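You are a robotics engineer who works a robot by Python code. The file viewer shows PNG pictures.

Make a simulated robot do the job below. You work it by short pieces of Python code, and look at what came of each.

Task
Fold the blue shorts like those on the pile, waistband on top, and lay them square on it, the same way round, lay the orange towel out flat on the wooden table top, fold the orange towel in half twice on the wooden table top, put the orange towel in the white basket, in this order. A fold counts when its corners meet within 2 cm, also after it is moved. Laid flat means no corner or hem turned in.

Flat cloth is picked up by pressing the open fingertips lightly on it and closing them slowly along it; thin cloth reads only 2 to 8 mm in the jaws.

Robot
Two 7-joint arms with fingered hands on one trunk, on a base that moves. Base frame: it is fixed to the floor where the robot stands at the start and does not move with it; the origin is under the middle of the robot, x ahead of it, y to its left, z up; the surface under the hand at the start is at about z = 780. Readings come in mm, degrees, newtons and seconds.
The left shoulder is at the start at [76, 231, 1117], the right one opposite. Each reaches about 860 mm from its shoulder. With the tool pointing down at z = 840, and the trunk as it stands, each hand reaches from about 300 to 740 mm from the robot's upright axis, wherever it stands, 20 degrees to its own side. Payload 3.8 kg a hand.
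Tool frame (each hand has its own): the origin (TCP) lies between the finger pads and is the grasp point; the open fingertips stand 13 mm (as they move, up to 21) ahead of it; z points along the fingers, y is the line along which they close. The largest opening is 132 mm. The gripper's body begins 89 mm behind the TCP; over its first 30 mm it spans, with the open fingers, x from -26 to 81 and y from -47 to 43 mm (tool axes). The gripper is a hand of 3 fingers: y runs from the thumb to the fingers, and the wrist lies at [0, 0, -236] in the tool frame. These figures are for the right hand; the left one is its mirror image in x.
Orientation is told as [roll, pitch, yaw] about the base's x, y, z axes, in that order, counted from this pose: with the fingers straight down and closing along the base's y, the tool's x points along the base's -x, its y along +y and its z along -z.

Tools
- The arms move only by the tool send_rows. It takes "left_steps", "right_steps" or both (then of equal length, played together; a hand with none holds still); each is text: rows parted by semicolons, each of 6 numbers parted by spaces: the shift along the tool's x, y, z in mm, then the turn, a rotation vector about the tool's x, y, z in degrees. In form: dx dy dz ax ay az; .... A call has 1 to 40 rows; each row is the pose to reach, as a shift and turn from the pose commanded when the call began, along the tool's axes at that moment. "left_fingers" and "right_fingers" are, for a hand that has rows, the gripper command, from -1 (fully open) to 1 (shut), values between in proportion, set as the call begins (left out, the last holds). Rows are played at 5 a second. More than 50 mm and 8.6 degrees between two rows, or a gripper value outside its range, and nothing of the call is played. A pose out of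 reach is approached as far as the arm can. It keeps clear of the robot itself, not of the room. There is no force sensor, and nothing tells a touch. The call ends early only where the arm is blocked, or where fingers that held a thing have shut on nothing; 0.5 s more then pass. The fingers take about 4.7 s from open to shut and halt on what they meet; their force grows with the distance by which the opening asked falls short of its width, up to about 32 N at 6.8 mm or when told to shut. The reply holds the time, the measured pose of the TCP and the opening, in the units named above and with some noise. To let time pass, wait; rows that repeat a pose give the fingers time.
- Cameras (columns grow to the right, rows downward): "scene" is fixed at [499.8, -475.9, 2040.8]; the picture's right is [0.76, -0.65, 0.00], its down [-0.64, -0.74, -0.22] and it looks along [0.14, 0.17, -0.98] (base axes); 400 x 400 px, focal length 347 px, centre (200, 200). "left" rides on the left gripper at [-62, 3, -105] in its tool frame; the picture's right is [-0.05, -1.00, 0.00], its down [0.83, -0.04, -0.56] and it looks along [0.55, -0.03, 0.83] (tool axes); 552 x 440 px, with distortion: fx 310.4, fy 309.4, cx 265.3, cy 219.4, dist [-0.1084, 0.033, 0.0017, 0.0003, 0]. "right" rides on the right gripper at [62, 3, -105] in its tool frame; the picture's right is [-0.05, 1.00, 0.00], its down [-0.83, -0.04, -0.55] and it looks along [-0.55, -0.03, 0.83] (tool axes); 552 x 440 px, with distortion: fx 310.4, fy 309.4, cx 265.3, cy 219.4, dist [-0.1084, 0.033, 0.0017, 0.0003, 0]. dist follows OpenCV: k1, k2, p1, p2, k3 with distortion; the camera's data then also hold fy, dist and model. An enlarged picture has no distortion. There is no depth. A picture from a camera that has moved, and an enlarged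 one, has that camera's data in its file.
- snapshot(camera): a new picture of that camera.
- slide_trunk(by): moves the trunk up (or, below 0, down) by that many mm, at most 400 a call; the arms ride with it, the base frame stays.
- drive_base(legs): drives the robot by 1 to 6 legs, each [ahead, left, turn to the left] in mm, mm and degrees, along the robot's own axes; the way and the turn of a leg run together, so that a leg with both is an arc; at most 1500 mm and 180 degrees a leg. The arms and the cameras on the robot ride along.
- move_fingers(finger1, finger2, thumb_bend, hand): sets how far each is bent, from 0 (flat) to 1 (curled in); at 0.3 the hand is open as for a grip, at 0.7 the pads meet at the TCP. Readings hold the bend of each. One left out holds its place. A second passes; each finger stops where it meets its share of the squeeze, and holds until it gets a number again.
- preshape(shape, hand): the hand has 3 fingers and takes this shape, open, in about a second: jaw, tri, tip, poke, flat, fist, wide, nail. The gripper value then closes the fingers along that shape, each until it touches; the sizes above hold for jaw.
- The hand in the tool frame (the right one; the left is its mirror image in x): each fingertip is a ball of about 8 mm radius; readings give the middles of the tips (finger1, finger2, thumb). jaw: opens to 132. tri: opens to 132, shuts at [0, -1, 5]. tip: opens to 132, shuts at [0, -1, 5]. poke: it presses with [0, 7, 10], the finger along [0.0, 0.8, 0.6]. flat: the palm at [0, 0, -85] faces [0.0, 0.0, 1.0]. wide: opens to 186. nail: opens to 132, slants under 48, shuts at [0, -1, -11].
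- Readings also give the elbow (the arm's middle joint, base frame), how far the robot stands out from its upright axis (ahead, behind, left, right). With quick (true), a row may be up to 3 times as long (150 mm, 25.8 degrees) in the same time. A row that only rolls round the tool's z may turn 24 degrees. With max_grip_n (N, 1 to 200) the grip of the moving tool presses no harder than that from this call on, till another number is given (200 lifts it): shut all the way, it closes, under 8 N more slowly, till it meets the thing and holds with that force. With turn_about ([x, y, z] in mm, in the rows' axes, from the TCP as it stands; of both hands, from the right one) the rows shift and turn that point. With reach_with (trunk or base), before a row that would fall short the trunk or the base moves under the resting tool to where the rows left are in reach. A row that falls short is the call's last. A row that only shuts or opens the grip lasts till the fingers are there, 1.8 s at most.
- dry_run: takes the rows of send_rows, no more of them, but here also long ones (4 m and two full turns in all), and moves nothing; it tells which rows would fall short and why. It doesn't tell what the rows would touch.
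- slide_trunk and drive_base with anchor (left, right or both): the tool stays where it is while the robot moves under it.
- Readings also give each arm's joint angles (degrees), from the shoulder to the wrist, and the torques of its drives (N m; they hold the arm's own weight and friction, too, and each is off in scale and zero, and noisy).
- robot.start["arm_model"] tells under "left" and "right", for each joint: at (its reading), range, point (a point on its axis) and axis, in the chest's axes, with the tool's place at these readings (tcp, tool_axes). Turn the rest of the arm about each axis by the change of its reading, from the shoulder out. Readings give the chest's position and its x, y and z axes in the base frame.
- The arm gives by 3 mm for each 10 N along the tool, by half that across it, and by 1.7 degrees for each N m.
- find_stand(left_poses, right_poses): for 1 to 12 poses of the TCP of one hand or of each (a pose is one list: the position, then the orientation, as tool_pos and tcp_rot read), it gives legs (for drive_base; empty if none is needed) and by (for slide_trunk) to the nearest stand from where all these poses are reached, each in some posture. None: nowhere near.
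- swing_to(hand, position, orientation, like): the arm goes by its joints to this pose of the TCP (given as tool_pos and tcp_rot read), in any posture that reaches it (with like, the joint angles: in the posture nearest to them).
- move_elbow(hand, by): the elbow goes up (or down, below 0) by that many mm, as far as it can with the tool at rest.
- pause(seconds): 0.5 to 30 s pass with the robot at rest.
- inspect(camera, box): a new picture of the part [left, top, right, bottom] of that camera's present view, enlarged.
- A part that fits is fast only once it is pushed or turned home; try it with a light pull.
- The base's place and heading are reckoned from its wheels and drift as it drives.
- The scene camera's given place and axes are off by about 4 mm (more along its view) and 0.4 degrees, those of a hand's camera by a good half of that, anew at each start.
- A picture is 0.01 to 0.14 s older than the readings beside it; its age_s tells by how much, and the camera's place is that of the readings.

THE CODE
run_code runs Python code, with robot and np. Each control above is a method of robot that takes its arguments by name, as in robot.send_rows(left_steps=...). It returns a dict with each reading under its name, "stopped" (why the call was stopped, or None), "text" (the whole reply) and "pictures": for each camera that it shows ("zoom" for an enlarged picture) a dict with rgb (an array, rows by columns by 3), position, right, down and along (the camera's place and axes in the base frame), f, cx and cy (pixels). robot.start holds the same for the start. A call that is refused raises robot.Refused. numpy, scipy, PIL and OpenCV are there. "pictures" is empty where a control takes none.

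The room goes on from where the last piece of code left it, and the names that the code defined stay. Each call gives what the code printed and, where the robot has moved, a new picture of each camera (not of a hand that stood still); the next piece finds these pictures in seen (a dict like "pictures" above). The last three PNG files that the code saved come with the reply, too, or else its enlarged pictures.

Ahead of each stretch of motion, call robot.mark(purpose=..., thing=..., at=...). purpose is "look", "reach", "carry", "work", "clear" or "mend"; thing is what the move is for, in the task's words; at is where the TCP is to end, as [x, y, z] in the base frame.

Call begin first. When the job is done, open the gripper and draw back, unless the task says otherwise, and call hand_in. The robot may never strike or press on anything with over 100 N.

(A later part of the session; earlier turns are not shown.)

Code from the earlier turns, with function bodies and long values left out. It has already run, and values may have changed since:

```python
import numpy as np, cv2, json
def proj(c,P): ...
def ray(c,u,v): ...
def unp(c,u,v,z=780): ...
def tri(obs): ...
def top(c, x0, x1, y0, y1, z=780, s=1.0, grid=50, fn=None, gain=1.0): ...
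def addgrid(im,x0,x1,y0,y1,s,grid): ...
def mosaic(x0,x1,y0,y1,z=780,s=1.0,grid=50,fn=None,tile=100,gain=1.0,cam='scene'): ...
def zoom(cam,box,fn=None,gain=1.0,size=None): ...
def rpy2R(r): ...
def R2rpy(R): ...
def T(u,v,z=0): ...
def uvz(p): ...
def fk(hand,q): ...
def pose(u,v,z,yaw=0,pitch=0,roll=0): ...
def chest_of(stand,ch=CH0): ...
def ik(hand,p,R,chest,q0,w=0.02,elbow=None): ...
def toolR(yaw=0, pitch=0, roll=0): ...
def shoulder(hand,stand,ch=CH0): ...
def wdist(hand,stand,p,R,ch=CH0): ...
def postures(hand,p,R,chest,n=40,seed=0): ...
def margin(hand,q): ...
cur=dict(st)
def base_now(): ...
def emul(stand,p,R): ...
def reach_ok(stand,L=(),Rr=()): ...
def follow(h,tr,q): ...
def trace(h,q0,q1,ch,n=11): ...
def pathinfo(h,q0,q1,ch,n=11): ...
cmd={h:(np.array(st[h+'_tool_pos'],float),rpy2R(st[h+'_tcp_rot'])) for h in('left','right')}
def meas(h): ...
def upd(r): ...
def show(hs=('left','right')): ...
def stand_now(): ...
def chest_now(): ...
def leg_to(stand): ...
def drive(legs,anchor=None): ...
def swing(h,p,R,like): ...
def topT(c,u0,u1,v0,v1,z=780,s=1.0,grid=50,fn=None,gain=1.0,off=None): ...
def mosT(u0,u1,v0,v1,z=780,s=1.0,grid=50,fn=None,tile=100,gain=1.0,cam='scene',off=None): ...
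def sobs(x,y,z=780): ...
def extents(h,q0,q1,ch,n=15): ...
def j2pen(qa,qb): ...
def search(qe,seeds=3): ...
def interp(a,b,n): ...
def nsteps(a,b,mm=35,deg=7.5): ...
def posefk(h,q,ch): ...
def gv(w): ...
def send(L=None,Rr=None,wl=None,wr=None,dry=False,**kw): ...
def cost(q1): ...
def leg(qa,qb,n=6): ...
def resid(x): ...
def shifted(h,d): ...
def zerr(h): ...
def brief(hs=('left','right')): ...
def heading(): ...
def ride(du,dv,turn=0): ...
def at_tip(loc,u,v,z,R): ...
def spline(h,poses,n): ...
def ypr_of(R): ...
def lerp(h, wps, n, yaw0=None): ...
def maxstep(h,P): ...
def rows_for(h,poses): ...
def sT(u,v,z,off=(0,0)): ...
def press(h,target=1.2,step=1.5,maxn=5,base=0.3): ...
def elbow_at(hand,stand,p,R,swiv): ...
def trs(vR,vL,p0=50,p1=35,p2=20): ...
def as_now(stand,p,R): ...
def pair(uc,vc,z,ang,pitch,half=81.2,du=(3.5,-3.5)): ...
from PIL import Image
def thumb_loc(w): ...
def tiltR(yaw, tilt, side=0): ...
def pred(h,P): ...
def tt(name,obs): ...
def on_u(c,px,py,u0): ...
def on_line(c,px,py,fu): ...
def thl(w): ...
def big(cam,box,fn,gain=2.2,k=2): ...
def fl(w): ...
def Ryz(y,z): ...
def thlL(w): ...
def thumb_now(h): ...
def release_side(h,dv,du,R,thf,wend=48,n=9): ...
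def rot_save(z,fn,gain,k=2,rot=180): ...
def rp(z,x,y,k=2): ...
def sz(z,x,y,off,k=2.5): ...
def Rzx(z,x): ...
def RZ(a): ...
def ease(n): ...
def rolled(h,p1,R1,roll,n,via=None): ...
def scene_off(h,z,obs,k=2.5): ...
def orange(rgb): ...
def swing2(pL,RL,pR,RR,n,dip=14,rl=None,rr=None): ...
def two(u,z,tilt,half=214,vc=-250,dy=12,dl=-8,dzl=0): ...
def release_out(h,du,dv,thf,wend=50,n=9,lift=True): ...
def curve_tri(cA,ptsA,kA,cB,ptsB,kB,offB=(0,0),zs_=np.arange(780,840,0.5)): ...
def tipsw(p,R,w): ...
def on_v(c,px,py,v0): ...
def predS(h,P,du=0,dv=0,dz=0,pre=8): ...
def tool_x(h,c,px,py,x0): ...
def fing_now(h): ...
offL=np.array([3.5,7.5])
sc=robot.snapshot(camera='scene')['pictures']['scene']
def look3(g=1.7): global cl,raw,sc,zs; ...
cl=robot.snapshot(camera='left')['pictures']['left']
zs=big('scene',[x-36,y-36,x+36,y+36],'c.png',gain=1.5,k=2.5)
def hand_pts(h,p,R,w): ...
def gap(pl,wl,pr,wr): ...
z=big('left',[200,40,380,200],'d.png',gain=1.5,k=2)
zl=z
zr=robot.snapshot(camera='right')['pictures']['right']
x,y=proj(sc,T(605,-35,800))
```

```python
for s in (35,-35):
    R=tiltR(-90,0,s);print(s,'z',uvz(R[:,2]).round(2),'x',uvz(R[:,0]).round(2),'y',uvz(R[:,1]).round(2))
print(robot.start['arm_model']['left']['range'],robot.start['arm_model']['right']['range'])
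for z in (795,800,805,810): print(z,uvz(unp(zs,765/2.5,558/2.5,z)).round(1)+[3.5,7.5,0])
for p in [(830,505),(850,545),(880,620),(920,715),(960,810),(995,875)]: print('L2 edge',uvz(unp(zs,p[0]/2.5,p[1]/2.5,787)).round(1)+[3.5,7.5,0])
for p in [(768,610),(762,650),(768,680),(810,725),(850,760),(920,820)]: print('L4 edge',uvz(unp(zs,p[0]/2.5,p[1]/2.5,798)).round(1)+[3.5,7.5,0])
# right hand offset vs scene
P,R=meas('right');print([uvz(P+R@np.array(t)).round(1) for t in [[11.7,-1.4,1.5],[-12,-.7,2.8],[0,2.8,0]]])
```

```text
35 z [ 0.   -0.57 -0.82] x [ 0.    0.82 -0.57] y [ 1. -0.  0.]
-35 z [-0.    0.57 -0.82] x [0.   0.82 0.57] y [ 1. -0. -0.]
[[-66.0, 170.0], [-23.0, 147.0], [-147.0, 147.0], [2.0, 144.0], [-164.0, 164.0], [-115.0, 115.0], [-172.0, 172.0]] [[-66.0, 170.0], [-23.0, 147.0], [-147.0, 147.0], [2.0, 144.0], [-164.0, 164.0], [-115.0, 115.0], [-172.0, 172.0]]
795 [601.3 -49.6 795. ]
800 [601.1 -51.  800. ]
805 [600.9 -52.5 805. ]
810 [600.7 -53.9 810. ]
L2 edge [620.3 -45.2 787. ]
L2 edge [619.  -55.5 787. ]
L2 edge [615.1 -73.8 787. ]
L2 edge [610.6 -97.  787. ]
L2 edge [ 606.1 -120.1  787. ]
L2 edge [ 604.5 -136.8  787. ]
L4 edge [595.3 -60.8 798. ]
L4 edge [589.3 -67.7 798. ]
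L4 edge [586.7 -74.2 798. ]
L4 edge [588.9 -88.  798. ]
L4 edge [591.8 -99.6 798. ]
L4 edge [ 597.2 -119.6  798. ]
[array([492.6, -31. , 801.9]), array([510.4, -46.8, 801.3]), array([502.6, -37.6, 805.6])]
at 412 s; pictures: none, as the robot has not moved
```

```python
print('right cam lower near corner',uvz(unp(zr,565/2,84/2,786)).round(1),' scene',uvz(unp(zs,155/2.5,610/2.5,786)).round(1))
print('right cam upper near corner',uvz(unp(zr,561/2,165/2,793)).round(1))
# right path
Rp=tiltR(-90,0,-33)
fin=np.array([-12,-0.7,2.8])
pR0,RR0=cmd['right']
r1=(pR0-RR0[:,2]*30,RR0)
r2=at_tip(fin,565,-85,850,tiltR(-75,-12,-22))
r3=at_tip(fin,606,-90,825,Rp)
r4=at_tip(fin,606,-88,798,Rp)
PR=spline('right',[r1,r2,r3,r4],[2,3,3,3])
print(maxstep('right',PR));pred('right',PR)
Rl=tiltR(176,-52);th=np.array(cur['left_fingertips'][2])
PL=spline('left',[at_tip(th,602,24,803,Rl),at_tip(th,597,4,801.5,Rl),at_tip(th,597,-8,802.5,Rl),at_tip(th,597,-18,806,Rl)],[3,3,2,2])
print(maxstep('left',PL));pred('left',PL)
print([gap(PL[min(i,len(PL)-1)],29,PR[i],0) for i in range(len(PR))])
print(uvz(r4[0]).round(1))
```

```text
right cam lower near corner [481.5  18.4 786. ]  scene [479.1  12.2 786. ]
right cam upper near corner [485.8   3.4 793. ]
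(np.float64(34.6), np.float64(13.8))
right [490. -45. 816.] [ 85.   2. -97. 100.  30. -68.  88.] 0.0 elb [ 502. -408. 1096.]
right [489. -52. 827.] [ 85.   4. -96. 103.  30. -69.  88.] 0.0 elb [ 506. -413. 1103.]
right [504. -60. 840.] [ 84.   8. -89. 102.  41. -66.  88.] 0.0 elb [ 513. -435. 1105.]
right [535. -69. 852.] [ 83.  12. -83.  97.  54. -63.  85.] 0.0 elb [ 517. -457. 1106.]
right [562. -75. 857.] [ 81.  13. -77.  89.  66. -62.  81.] 0.0 elb [ 517. -469. 1099.]
right [582. -78. 853.] [ 79.  14. -75.  85.  69. -60.  77.] 0.0 elb [ 514. -479. 1089.]
right [599. -81. 844.] [ 76.  15. -73.  80.  73. -57.  74.] 0.0 elb [ 510. -485. 1076.]
right [607. -81. 834.] [ 73.  15. -71.  77.  76. -55.  72.] 0.0 elb [ 505. -490. 1063.]
right [607. -81. 825.] [ 73.  14. -71.  76.  76. -54.  71.] 0.0 elb [ 503. -488. 1058.]
right [607. -81. 816.] [ 72.  14. -72.  75.  76. -53.  70.] 0.0 elb [ 501. -486. 1054.]
right [607. -79. 807.] [ 71.  13. -72.  74.  76. -52.  69.] 0.0 elb [ 498. -483. 1050.]
right [607. -79. 807.] [ 71.  13. -72.  74.  76. -52.  69.] 0.0 elb [ 498. -483. 1050.]
(np.float64(13.5), np.float64(1.3))
left [617.  22. 825.] [ 39.  67. -48.  75. 132. -69. -99.] 0.0 elb [ 345.  244. 1078.]
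left [607.  17. 825.] [ 38.  68. -48.  78. 132. -68. -99.] 0.0 elb [ 341.  247. 1079.]
left [601.  12. 825.] [ 38.  68. -48.  79. 131. -69. -99.] 0.0 elb [ 340.  247. 1079.]
left [598.   6. 825.] [ 38.  68. -49.  80. 131. -67. -98.] 0.0 elb [ 339.  248. 1079.]
left [597.  -1. 824.] [ 38.  68. -49.  82. 131. -66. -98.] 0.0 elb [ 338.  248. 1079.]
left [596.  -8. 823.] [ 38.  68. -49.  83. 130. -65. -97.] 0.0 elb [ 339.  247. 1078.]
left [596. -14. 824.] [ 38.  67. -49.  84. 130. -65. -96.] 0.0 elb [ 340.  246. 1077.]
left [596. -20. 824.] [ 38.  67. -49.  84. 130. -64. -95.] 0.0 elb [ 341.  246. 1077.]
left [596. -25. 826.] [ 38.  67. -50.  85. 129. -63. -94.] 0.0 elb [ 342.  245. 1077.]
left [596. -30. 828.] [ 39.  67. -50.  86. 129. -63. -93.] 0.0 elb [ 343.  245. 1077.]
left [596. -30. 828.] [ 39.  67. -50.  86. 129. -63. -93.] 0.0 elb [ 343.  245. 1077.]
[np.float64(85.3), np.float64(79.5), np.float64(63.2), np.float64(36.5), np.float64(26.1), np.float64(21.0), np.float64(13.6), np.float64(9.6), np.float64(7.3), np.float64(10.1), np.float64(17.0)]
[606.7 -79.5 806.9]
at 412 s; pictures: none, as the robot has not moved
```

```python
robot.mark(purpose='reach',thing='orange towel, top far corner',at=PL[-1][0].round().tolist())
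send(L=PL);show(('left',));look3()
```

```text
t 414.1 stopped None base [153.4, -286.9, -6.2] chest [135.2, -284.3, 1184.0]
left uvz [596.1 -30.1 828. ] err [ 0.2 -0.5  0. ] 0.2 w 29.6 q [39.0, 67.0, -50.0, 86.0, 129.0, -62.0, -93.0] elb [ 342.  244. 1078.]
   tips [[-11.8, 21.8, 5.9], [11.8, 21.8, 5.0], [0.2, -24.5, 4.3]] tq [11.37, 9.18, 6.21, 3.53, 0.64, -0.01, 0.07]
at 414 s; pictures: scene, left, a.png, b.png, c.png
```

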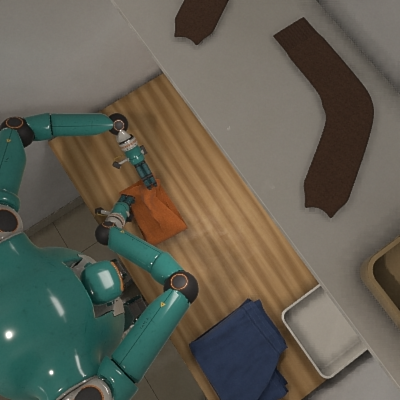

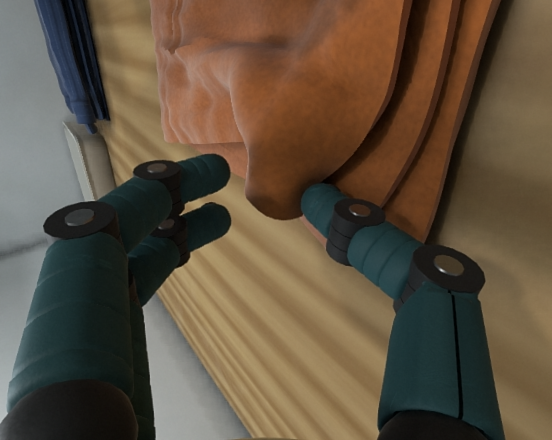

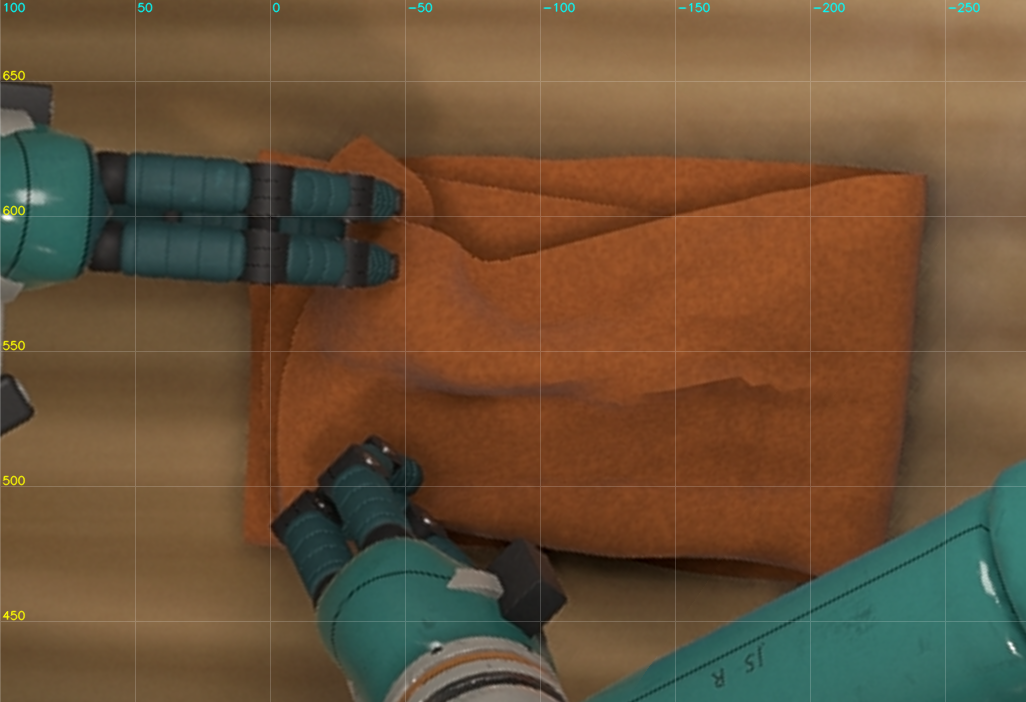

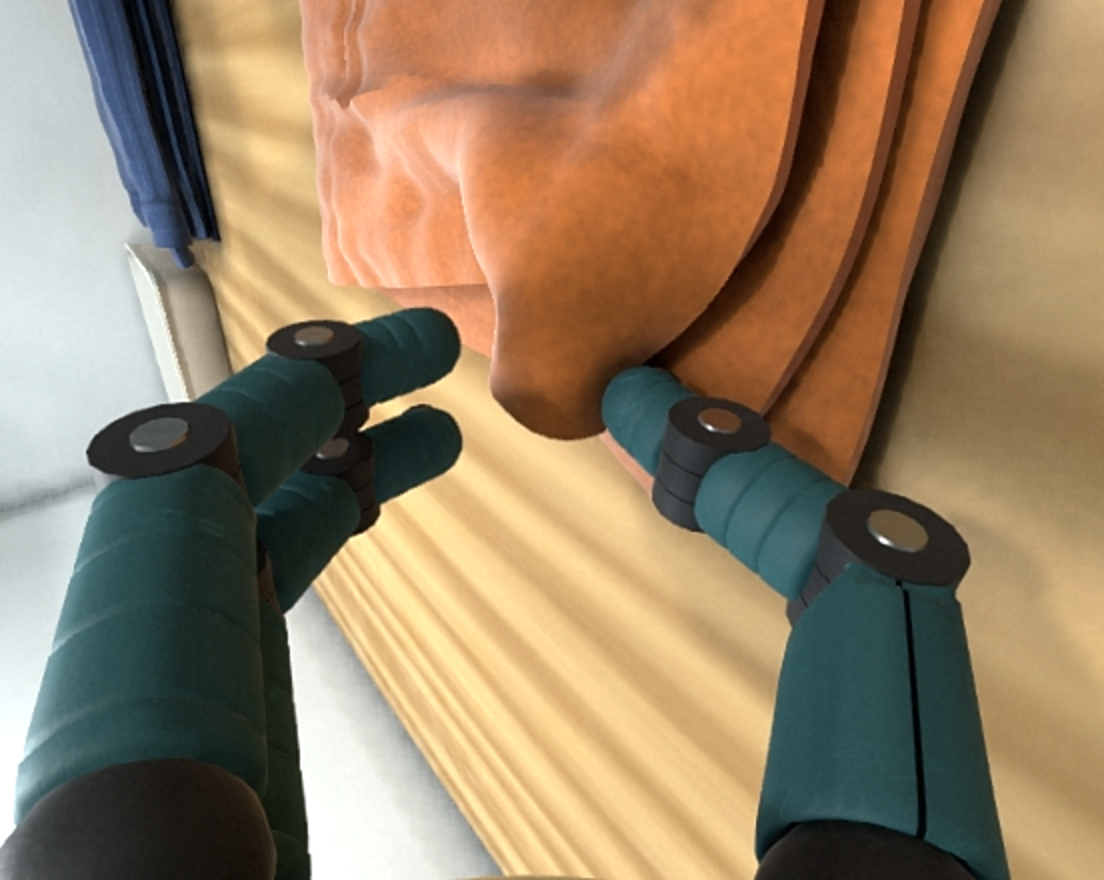

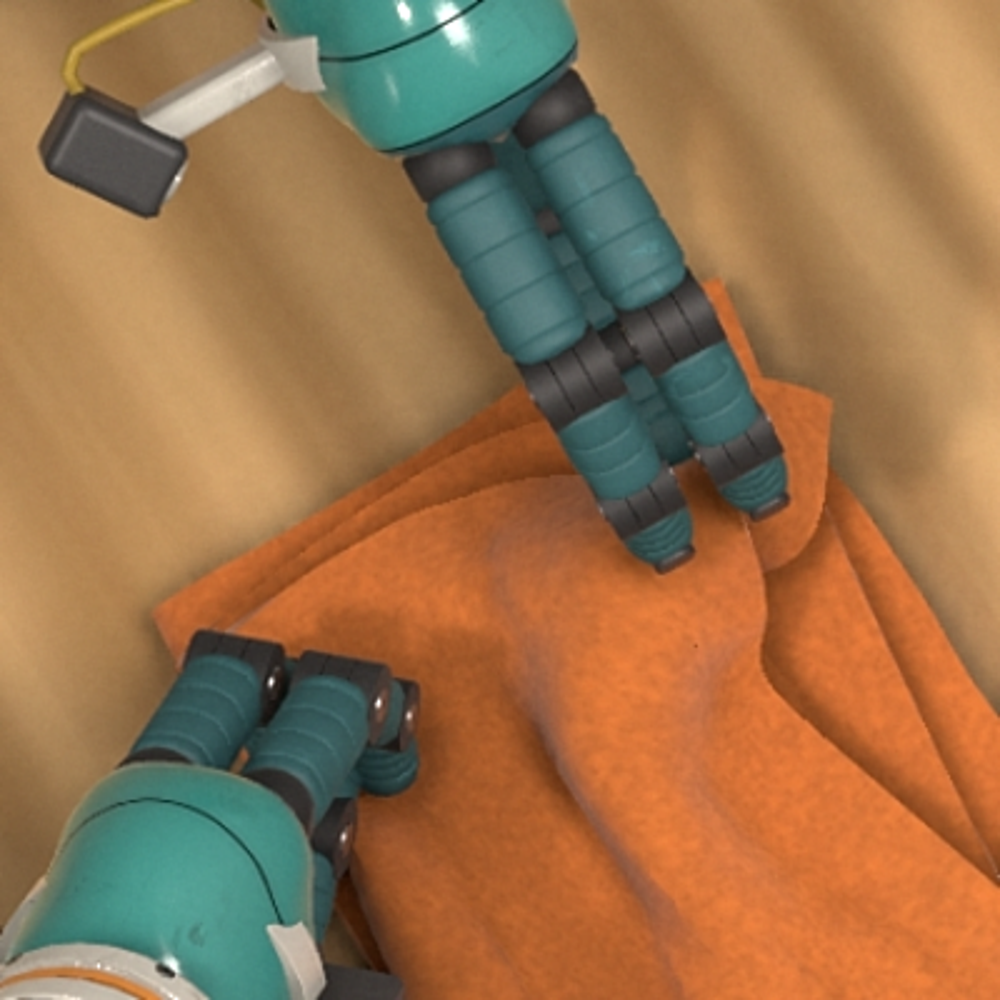

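```python
zl=big('left',[230,110,390,270],'d.png',gain=2.0,k=2)
x,y=proj(sc,T(595,-30,805));z6=big('scene',[x-14,y-14,x+14,y+14],'e.png',gain=1.6,k=2.5)
print('L4 hem')
curve_tri(cl,[(650,358),(700,315),(740,262),(770,195),(790,120),(805,10)],2,zs,[(640,470),(570,477),(530,477),(480,487),(430,505),(380,530),(300,585),(240,625)],2.5,offL)
print('L3 hem')
curve_tri(cl,[(765,412),(810,335),(850,245),(880,140),(903,10)],2,zs,[(832,399),(780,380),(700,378),(620,390),(540,415),(480,442),(440,467),(380,505),(300,560),(250,592)],2.5,offL)
```

```text
L4 hem
(650, 358) [586.3 -19.3 807. ] 0.21
(700, 315) [576.4 -12.3 802.5] 0.17
(740, 262) [564.8  -5.4 803. ] 0.27
(770, 195) [553.2  -1.6 803.5] 0.05
(790, 120) [5.422e+02 1.000e-01 8.045e+02] 0.15
(805, 10) [5.282e+02 5.000e-01 8.060e+02] 0.28
L3 hem
(765, 412) [592.4   1.7 797. ] 0.13
(810, 335) [575.5   6.5 796.5] 0.16
(850, 245) [559.8   8.9 795. ] 0.07
(880, 140) [544.2   9.3 794. ] 0.24
(903, 10) [527.5   8.7 795. ] 0.15
at 414 s; pictures: d.png, e.png
```

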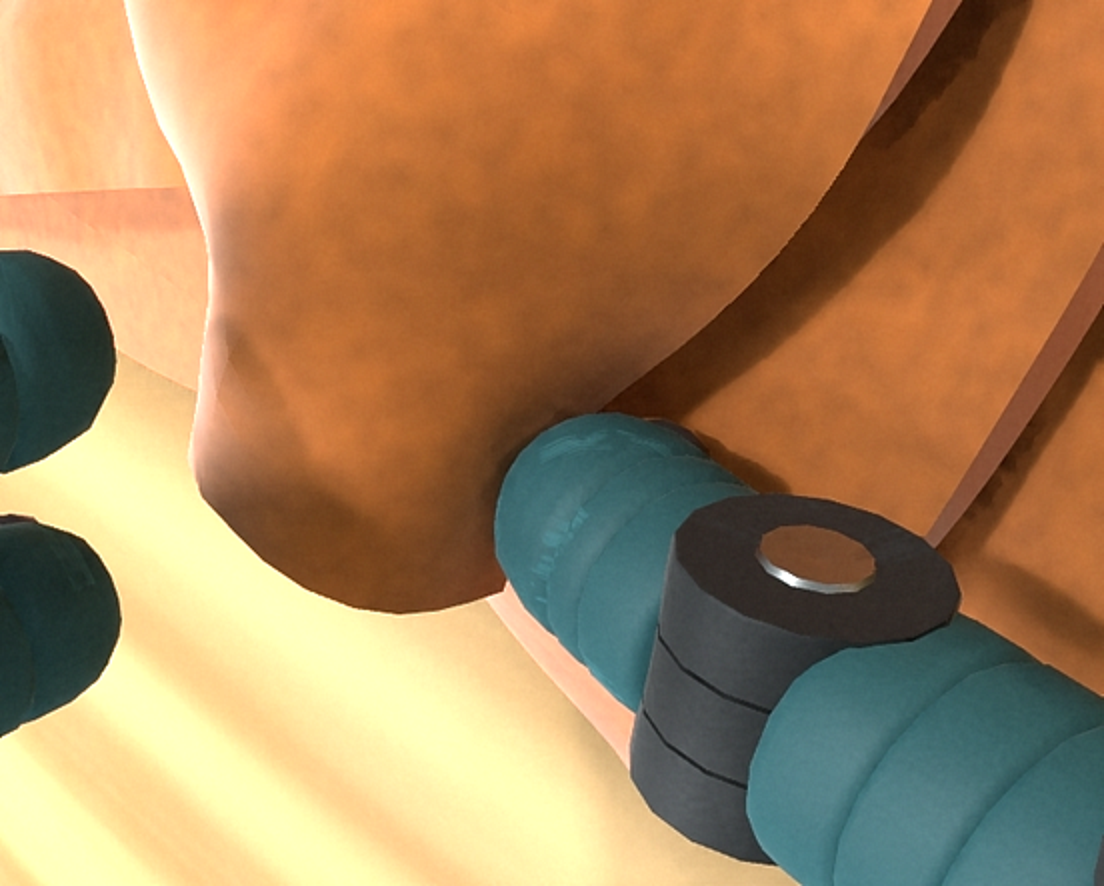

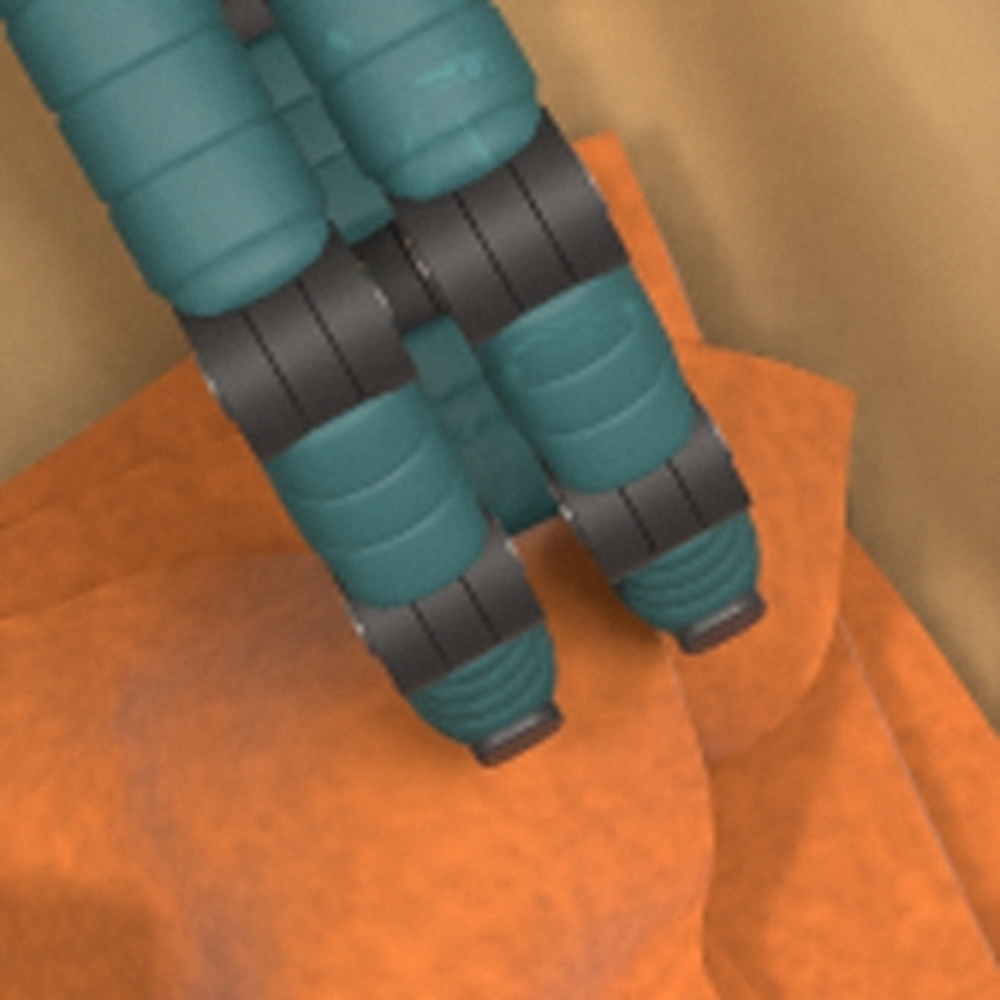

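```python
robot.mark(purpose='mend',thing='orange towel, top far corner',at=at_tip(th,597,-13,826,Rl)[0].round().tolist())
PL=spline('left',[at_tip(th,597,-16,815,Rl),at_tip(th,597,-12,826,Rl)],[2,2])
send(L=PL);show(('left',));look3()
```

```text
t 415.3 stopped None base [153.4, -286.9, -6.2] chest [135.2, -284.3, 1184.0]
left uvz [596.9 -24.  847.9] err [ 0.9 -0.3 -0.1] 0.3 w 29.6 q [39.0, 69.0, -49.0, 87.0, 130.0, -64.0, -92.0] elb [ 340.  250. 1089.]
   tips [[-11.8, 21.8, 5.9], [11.8, 21.8, 5.0], [0.2, -24.5, 4.3]] tq [11.35, 9.89, 6.69, 3.22, 0.67, -0.1, 0.12]
at 415 s; pictures: scene, left, a.png, b.png, c.png
```

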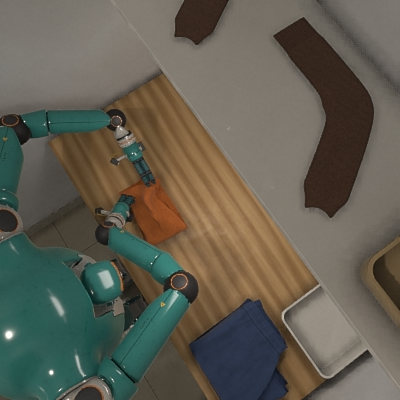

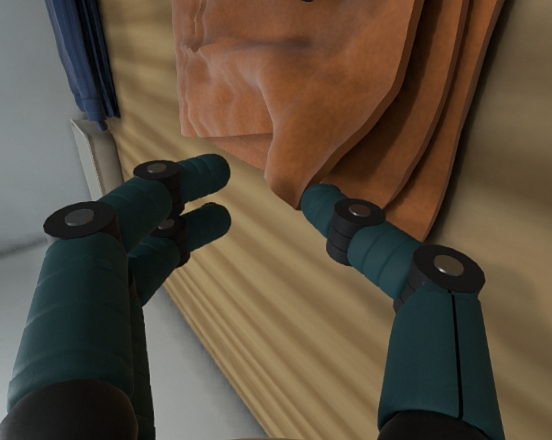

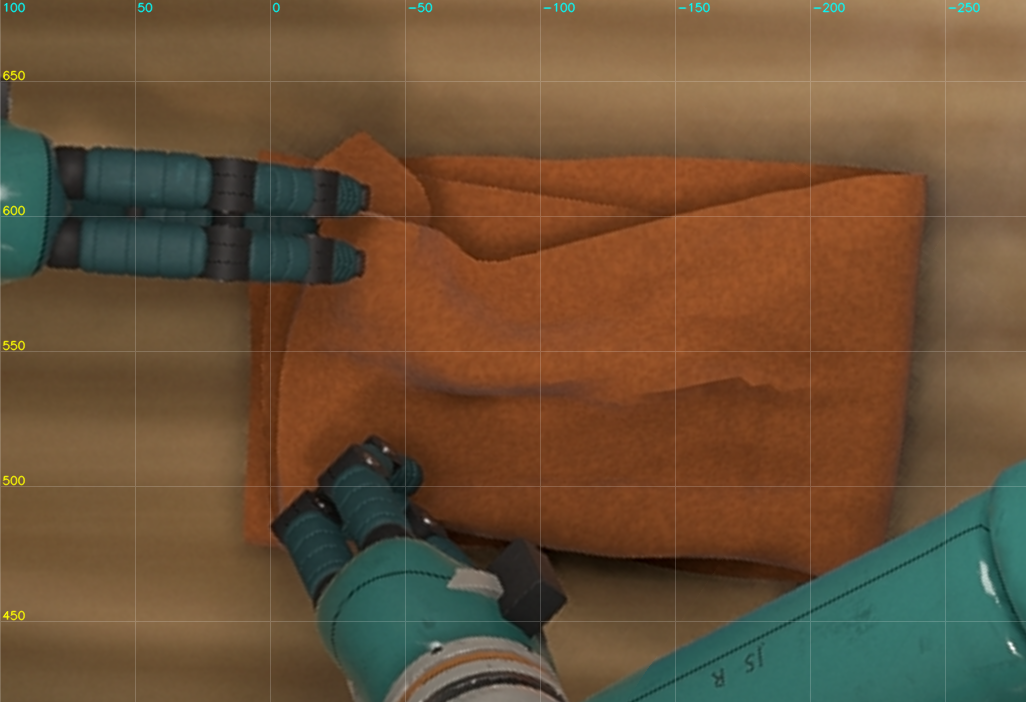

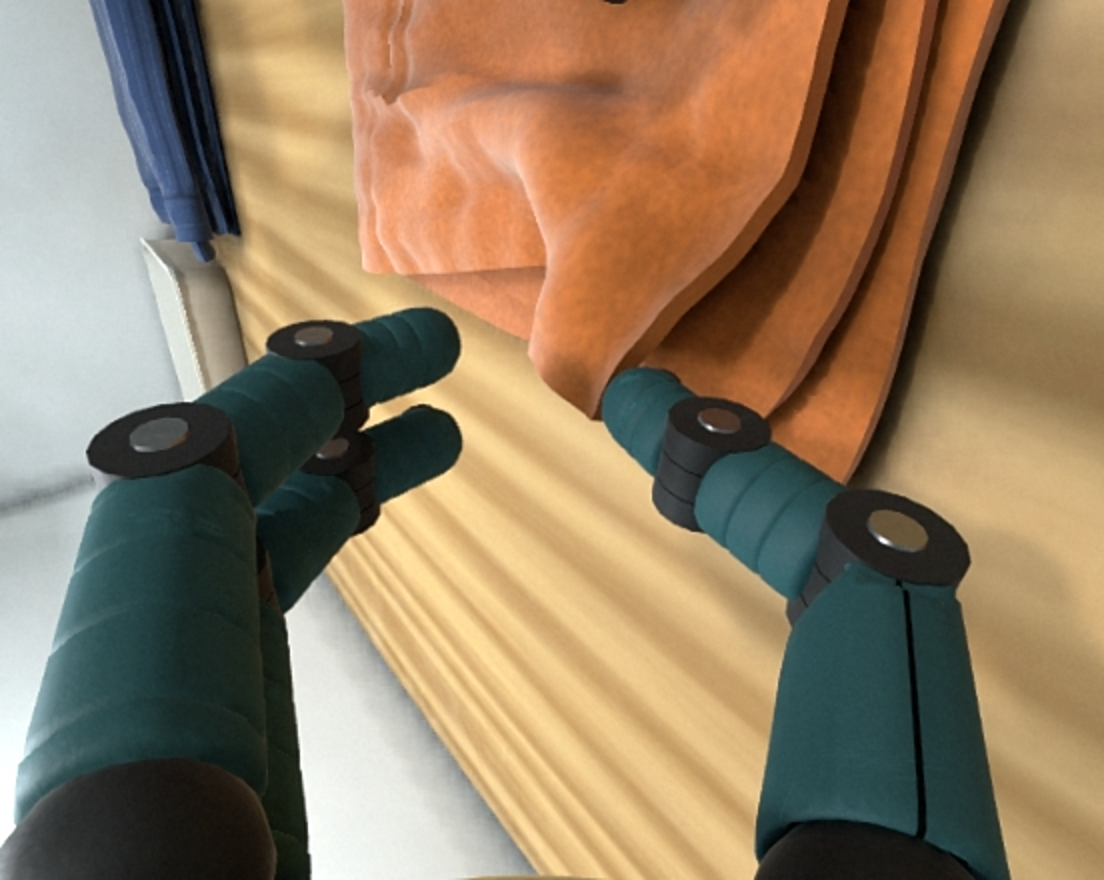

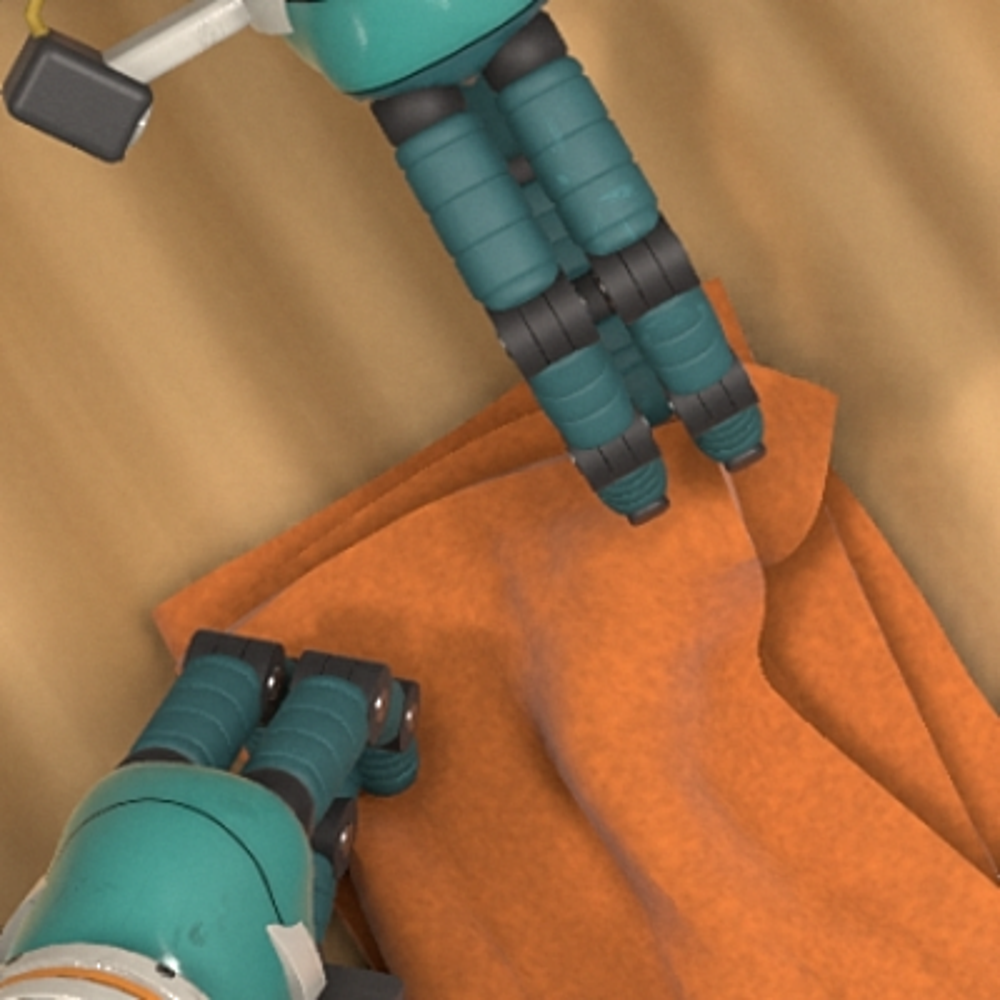

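```python
PL=spline('left',[at_tip(th,596,-17,835,Rl),at_tip(th,595,-24,838,Rl),at_tip(th,594,-31,834,Rl)],[2,1,2])
robot.mark(purpose='reach',thing='orange towel, top far corner',at=PL[-1][0].round().tolist())
send(L=PL);show(('left',));look3();zl=big('left',[230,110,390,270],'d.png',gain=2.0,k=2)
```

```text
t 416.7 stopped None base [153.4, -286.9, -6.2] chest [136.3, -284.2, 1183.2]
left uvz [593.7 -43.6 856. ] err [ 0.8 -0.9  0. ] 0.2 w 29.6 q [41.0, 70.0, -50.0, 92.0, 130.0, -61.0, -89.0] elb [ 344.  252. 1095.]
   tips [[-11.8, 21.8, 5.9], [11.8, 21.8, 5.0], [0.2, -24.5, 4.3]] tq [9.97, 9.35, 6.31, 2.81, 0.63, 0.14, 0.05]
at 417 s; pictures: scene, left, b.png, c.png, d.png
```

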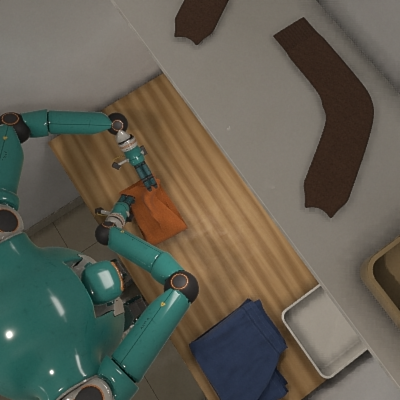

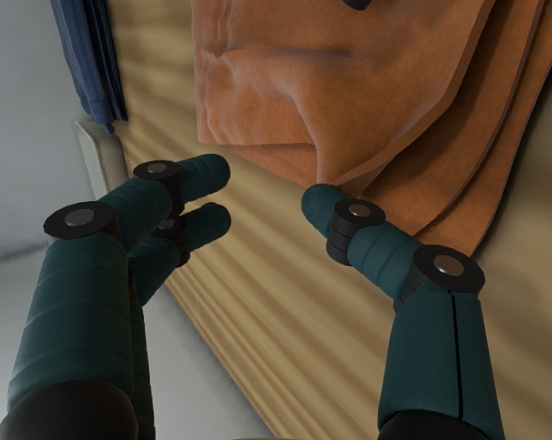

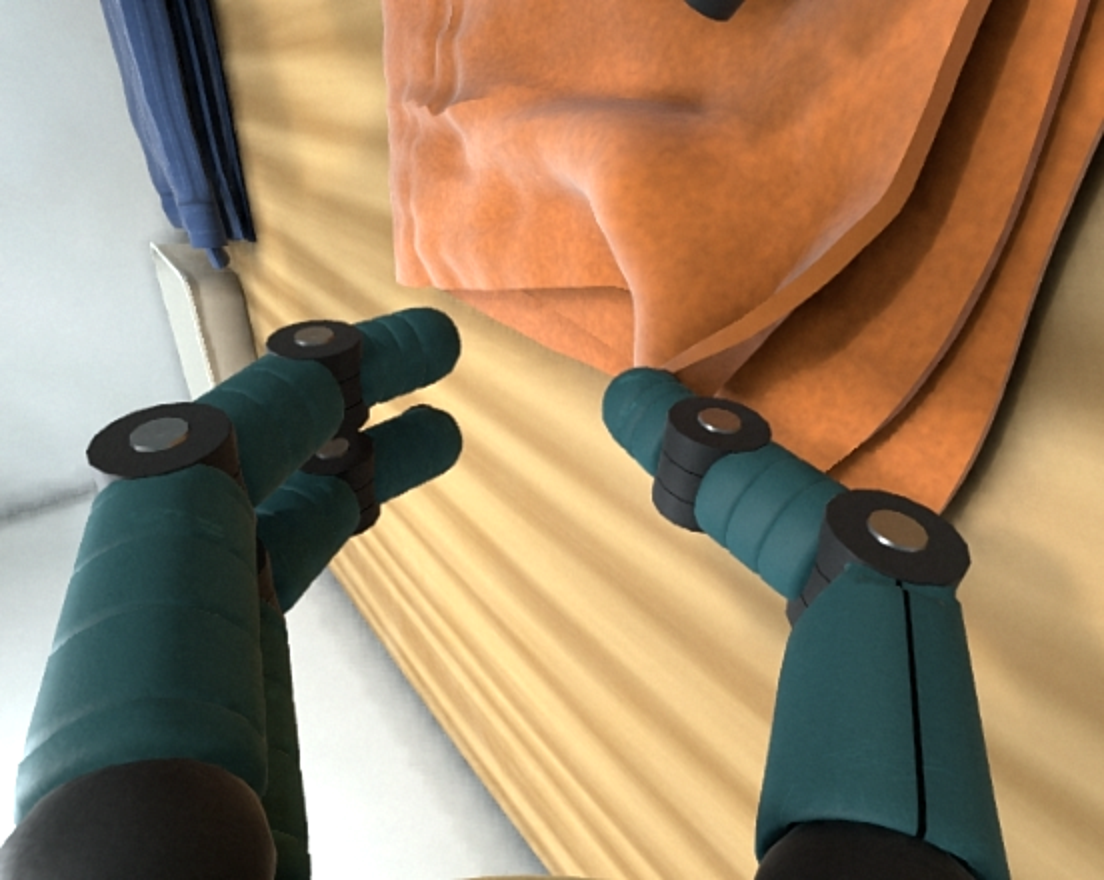

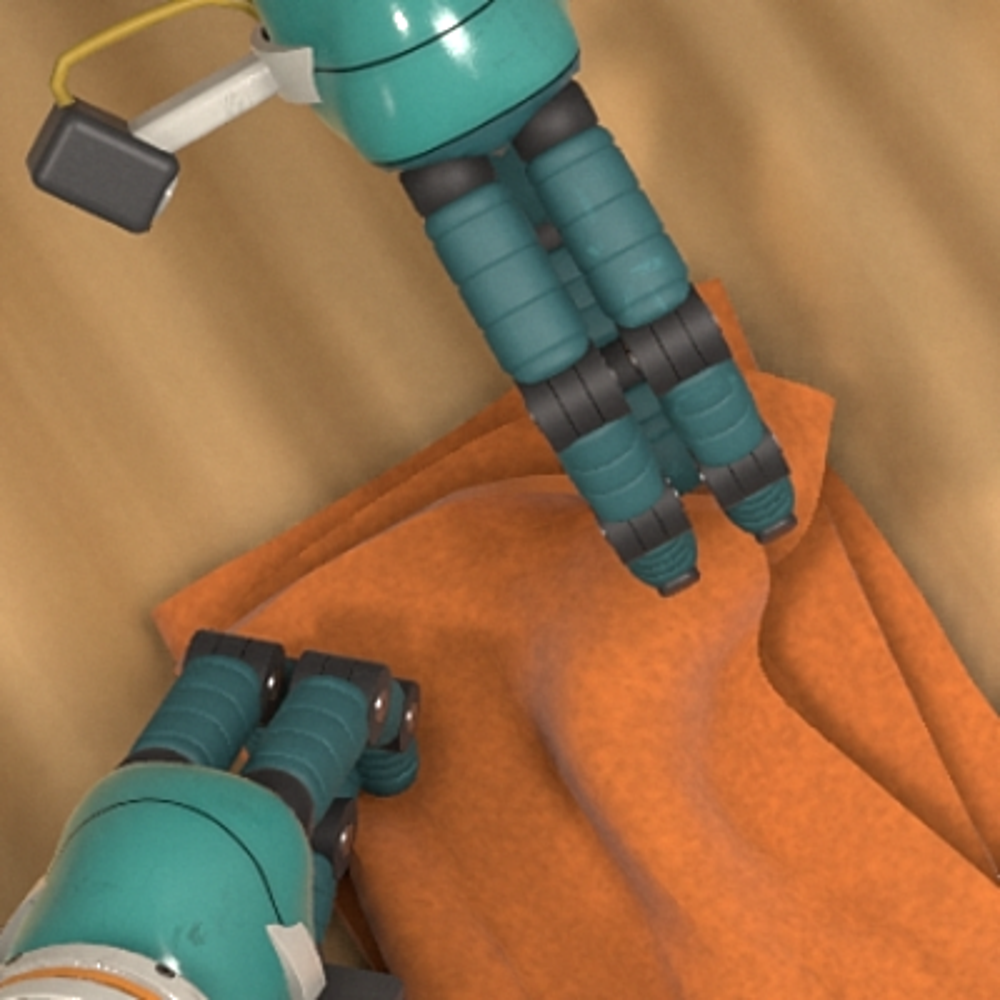

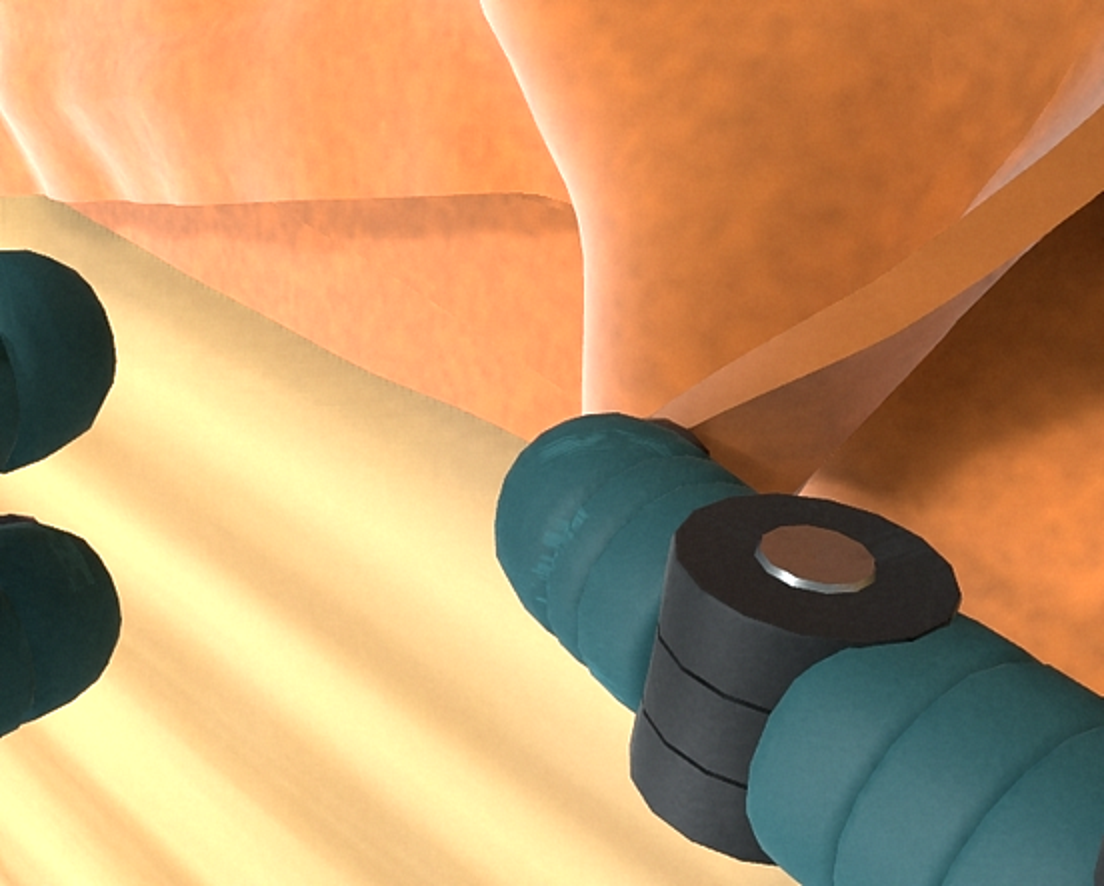

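```python
PL=spline('left',[at_tip(th,594,-14,834,Rl),at_tip(th,594,2,824,Rl),at_tip(th,594,6,808,Rl)],[2,2,2])
robot.mark(purpose='mend',thing='orange towel, top far corner',at=PL[-1][0].round().tolist())
send(L=PL);show(('left',));look3();zl=big('left',[230,70,390,230],'d.png',gain=2.0,k=2)
```

```text
t 418.3 stopped None base [153.4, -286.9, -6.2] chest [136.3, -284.2, 1183.2]
left uvz [593.5  -5.2 829.9] err [ 0.5  0.4 -0.1] 0.2 w 29.5 q [37.0, 69.0, -49.0, 84.0, 131.0, -65.0, -96.0] elb [ 336.  251. 1083.]
   tips [[-11.8, 21.8, 5.9], [11.8, 21.8, 5.0], [0.2, -24.5, 4.3]] tq [10.86, 9.96, 5.84, 3.06, 0.62, 0.03, 0.09]
at 418 s; pictures: scene, left, b.png, c.png, d.png
```

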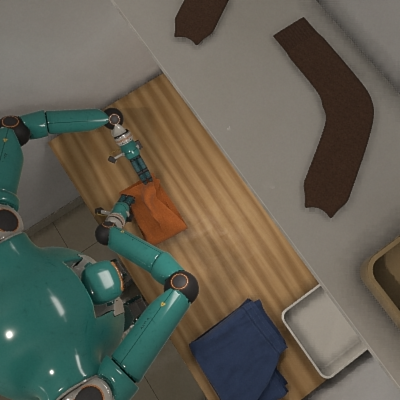

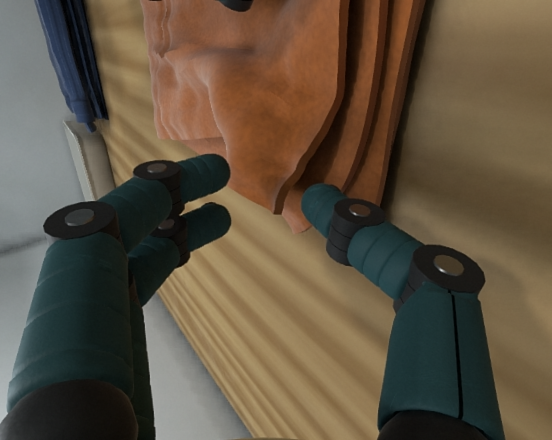

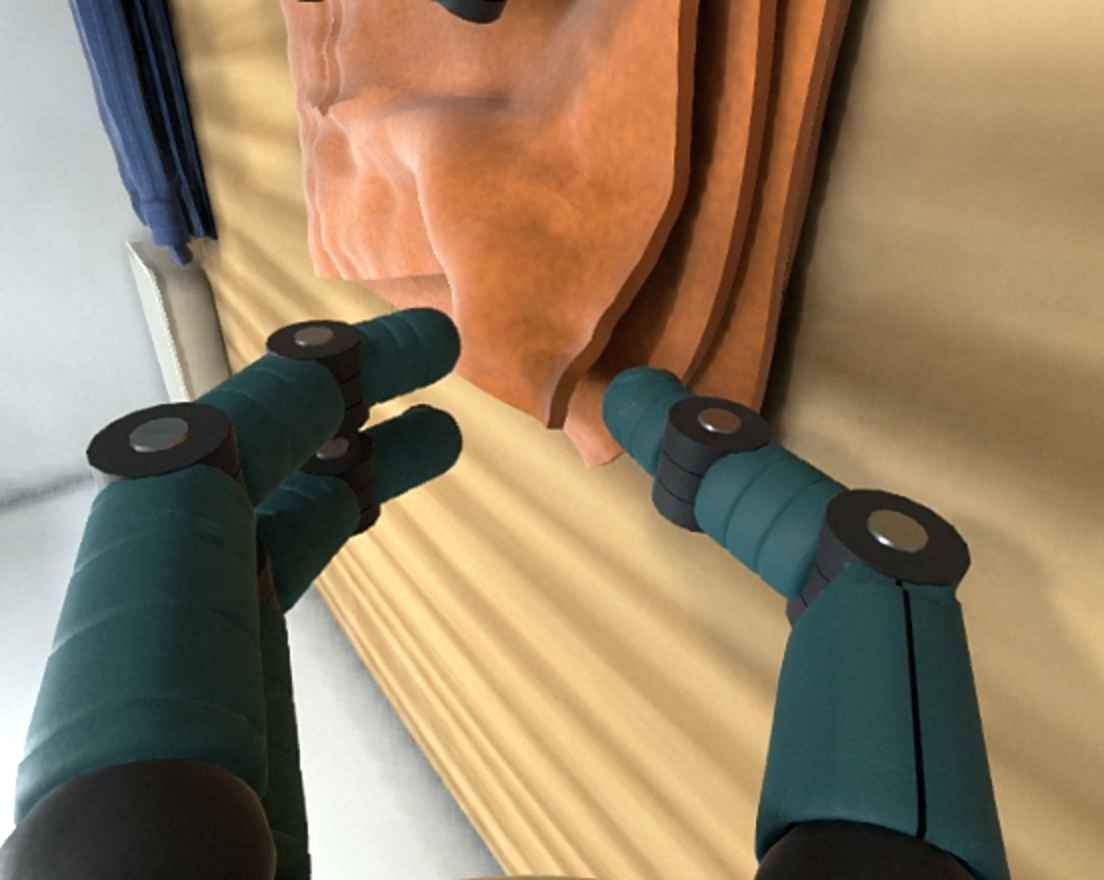

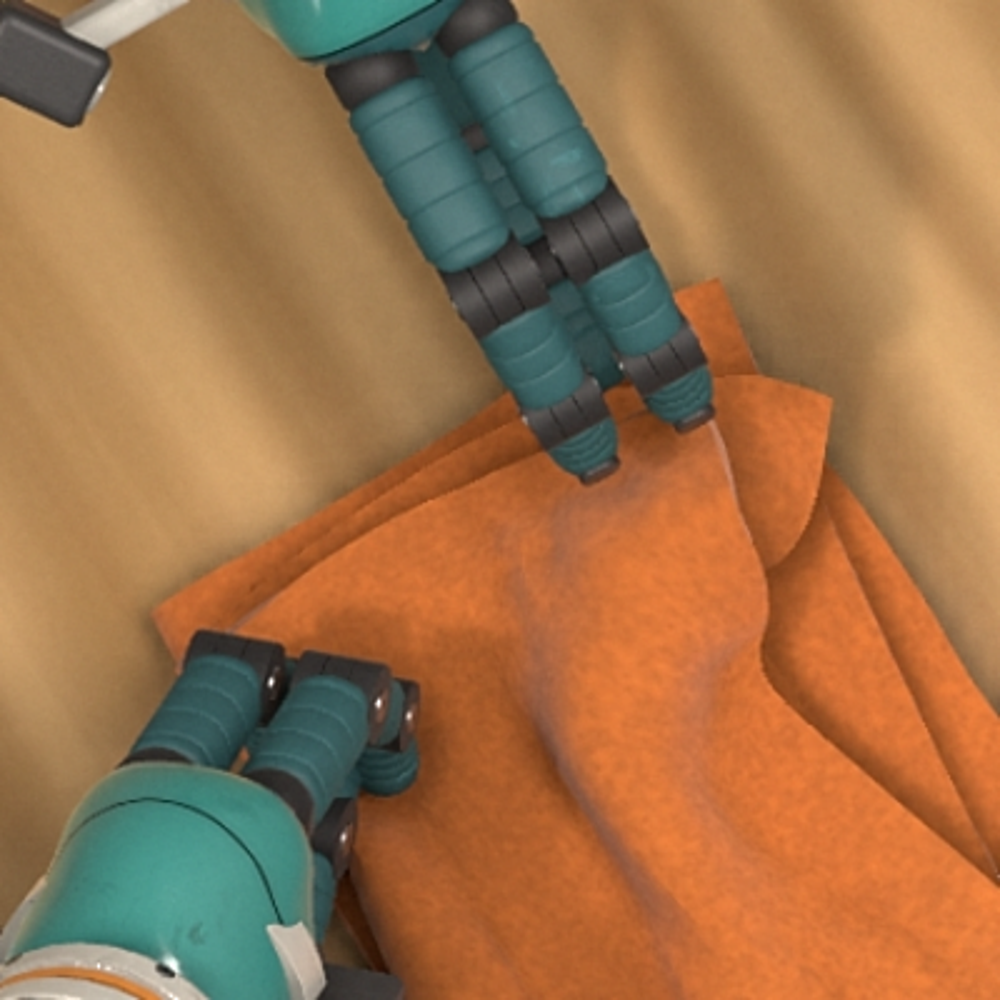

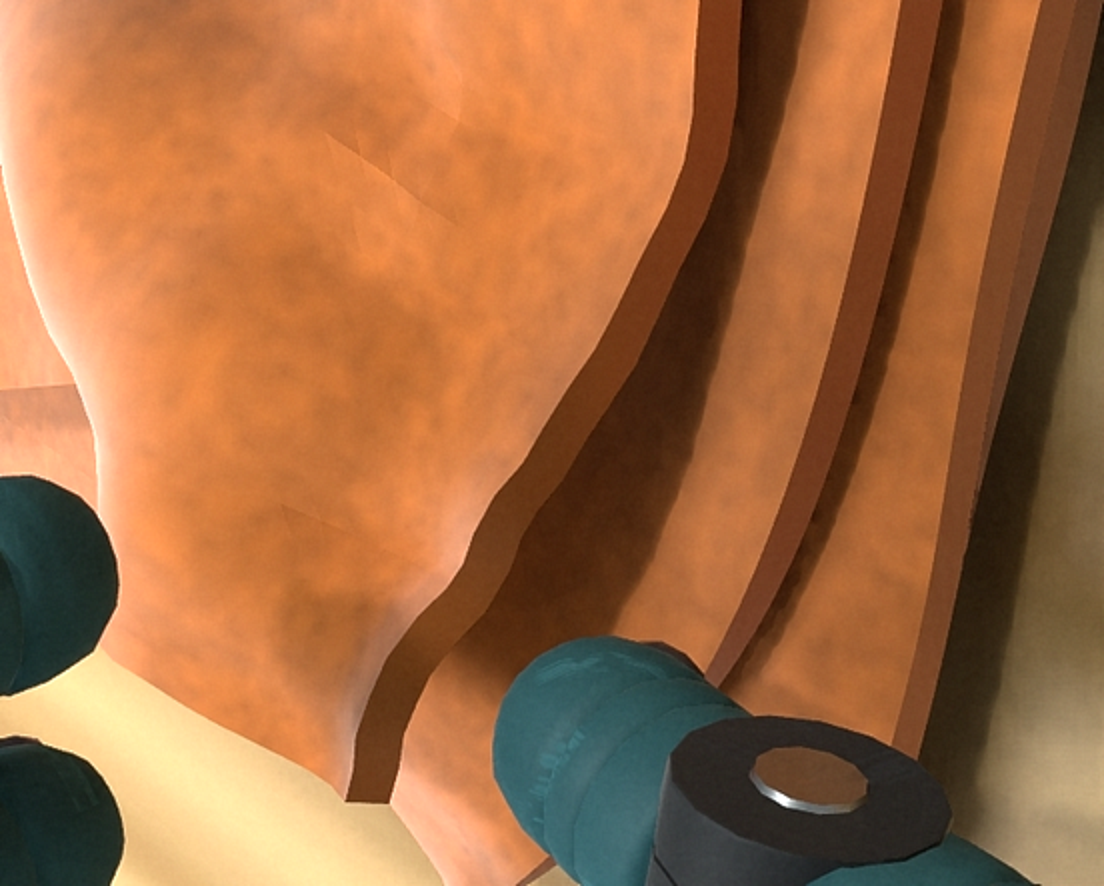

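```python
print('L4 hem top')
curve_tri(zl,[(345,800),(358,720),(385,660),(450,580),(495,497),(560,405),(635,270),(685,165),(697,10)],2,zs,[(700,400),(670,406),(640,412),(600,430),(540,452),(480,478),(430,502),(380,527),(300,585),(240,625)],2.5,offL)
print('L3 hem top')
curve_tri(zl,[(710,668),(765,555),(805,440),(850,260),(896,10)],2,zs,[(832,399),(780,380),(740,374),(700,376),(620,385),(560,402),(510,420),(440,462),(380,502),(300,558),(250,592)],2.5,offL)
tt('L3c',[(cl,590/2,467/2),sz(zs,832,399,offL)])
print('L4 far edge')
curve_tri(zl,[(345,800),(290,760),(200,715),(110,655)],2,zs,[(700,400),(715,425),(728,470),(742,515),(760,560),(768,610)],2.5,offL)
print(thumb_now('left'))
```

```text
L4 hem top
(345, 800) [607.2 -16.9 816. ] 0.07
(358, 720) [597.6 -13.7 817.5] 0.43
(385, 660) [591.7 -11.8 816.5] 0.22
(450, 580) [584.9  -9.  812.5] 0.37
(495, 497) [577.9  -6.7 810.5] 0.31
(560, 405) [570.8  -4.2 807. ] 0.02
(635, 270) [561.1  -1.5 803.5] 0.23
(685, 165) [5.541e+02 2.000e-01 8.015e+02] 0.16
(697, 10) [544.4   0.9 803. ] 0.25
L3 hem top
(710, 668) [592.6   3.8 795. ] 0.35
(765, 555) [582.    6.9 794.5] 0.3
(805, 440) [572.3   9.  795. ] 0.32
(850, 260) [559.6   9.8 794.5] 0.28
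(896, 10) [544.1  10.  794.5] 0.23
L3c [633.4 -26.3 791.3] [0.5 0.5]
L4 far edge
(345, 800) [608.1 -18.1 815. ] 0.08
(290, 760) [607.1 -25.5 815.5] 0.25
(200, 715) [604.8 -34.  819.5] 0.12
(110, 655) [601.8 -44.5 822.5] 0.25
[594.   6. 808.]
at 418 s; pictures: none, as the robot has not moved
```

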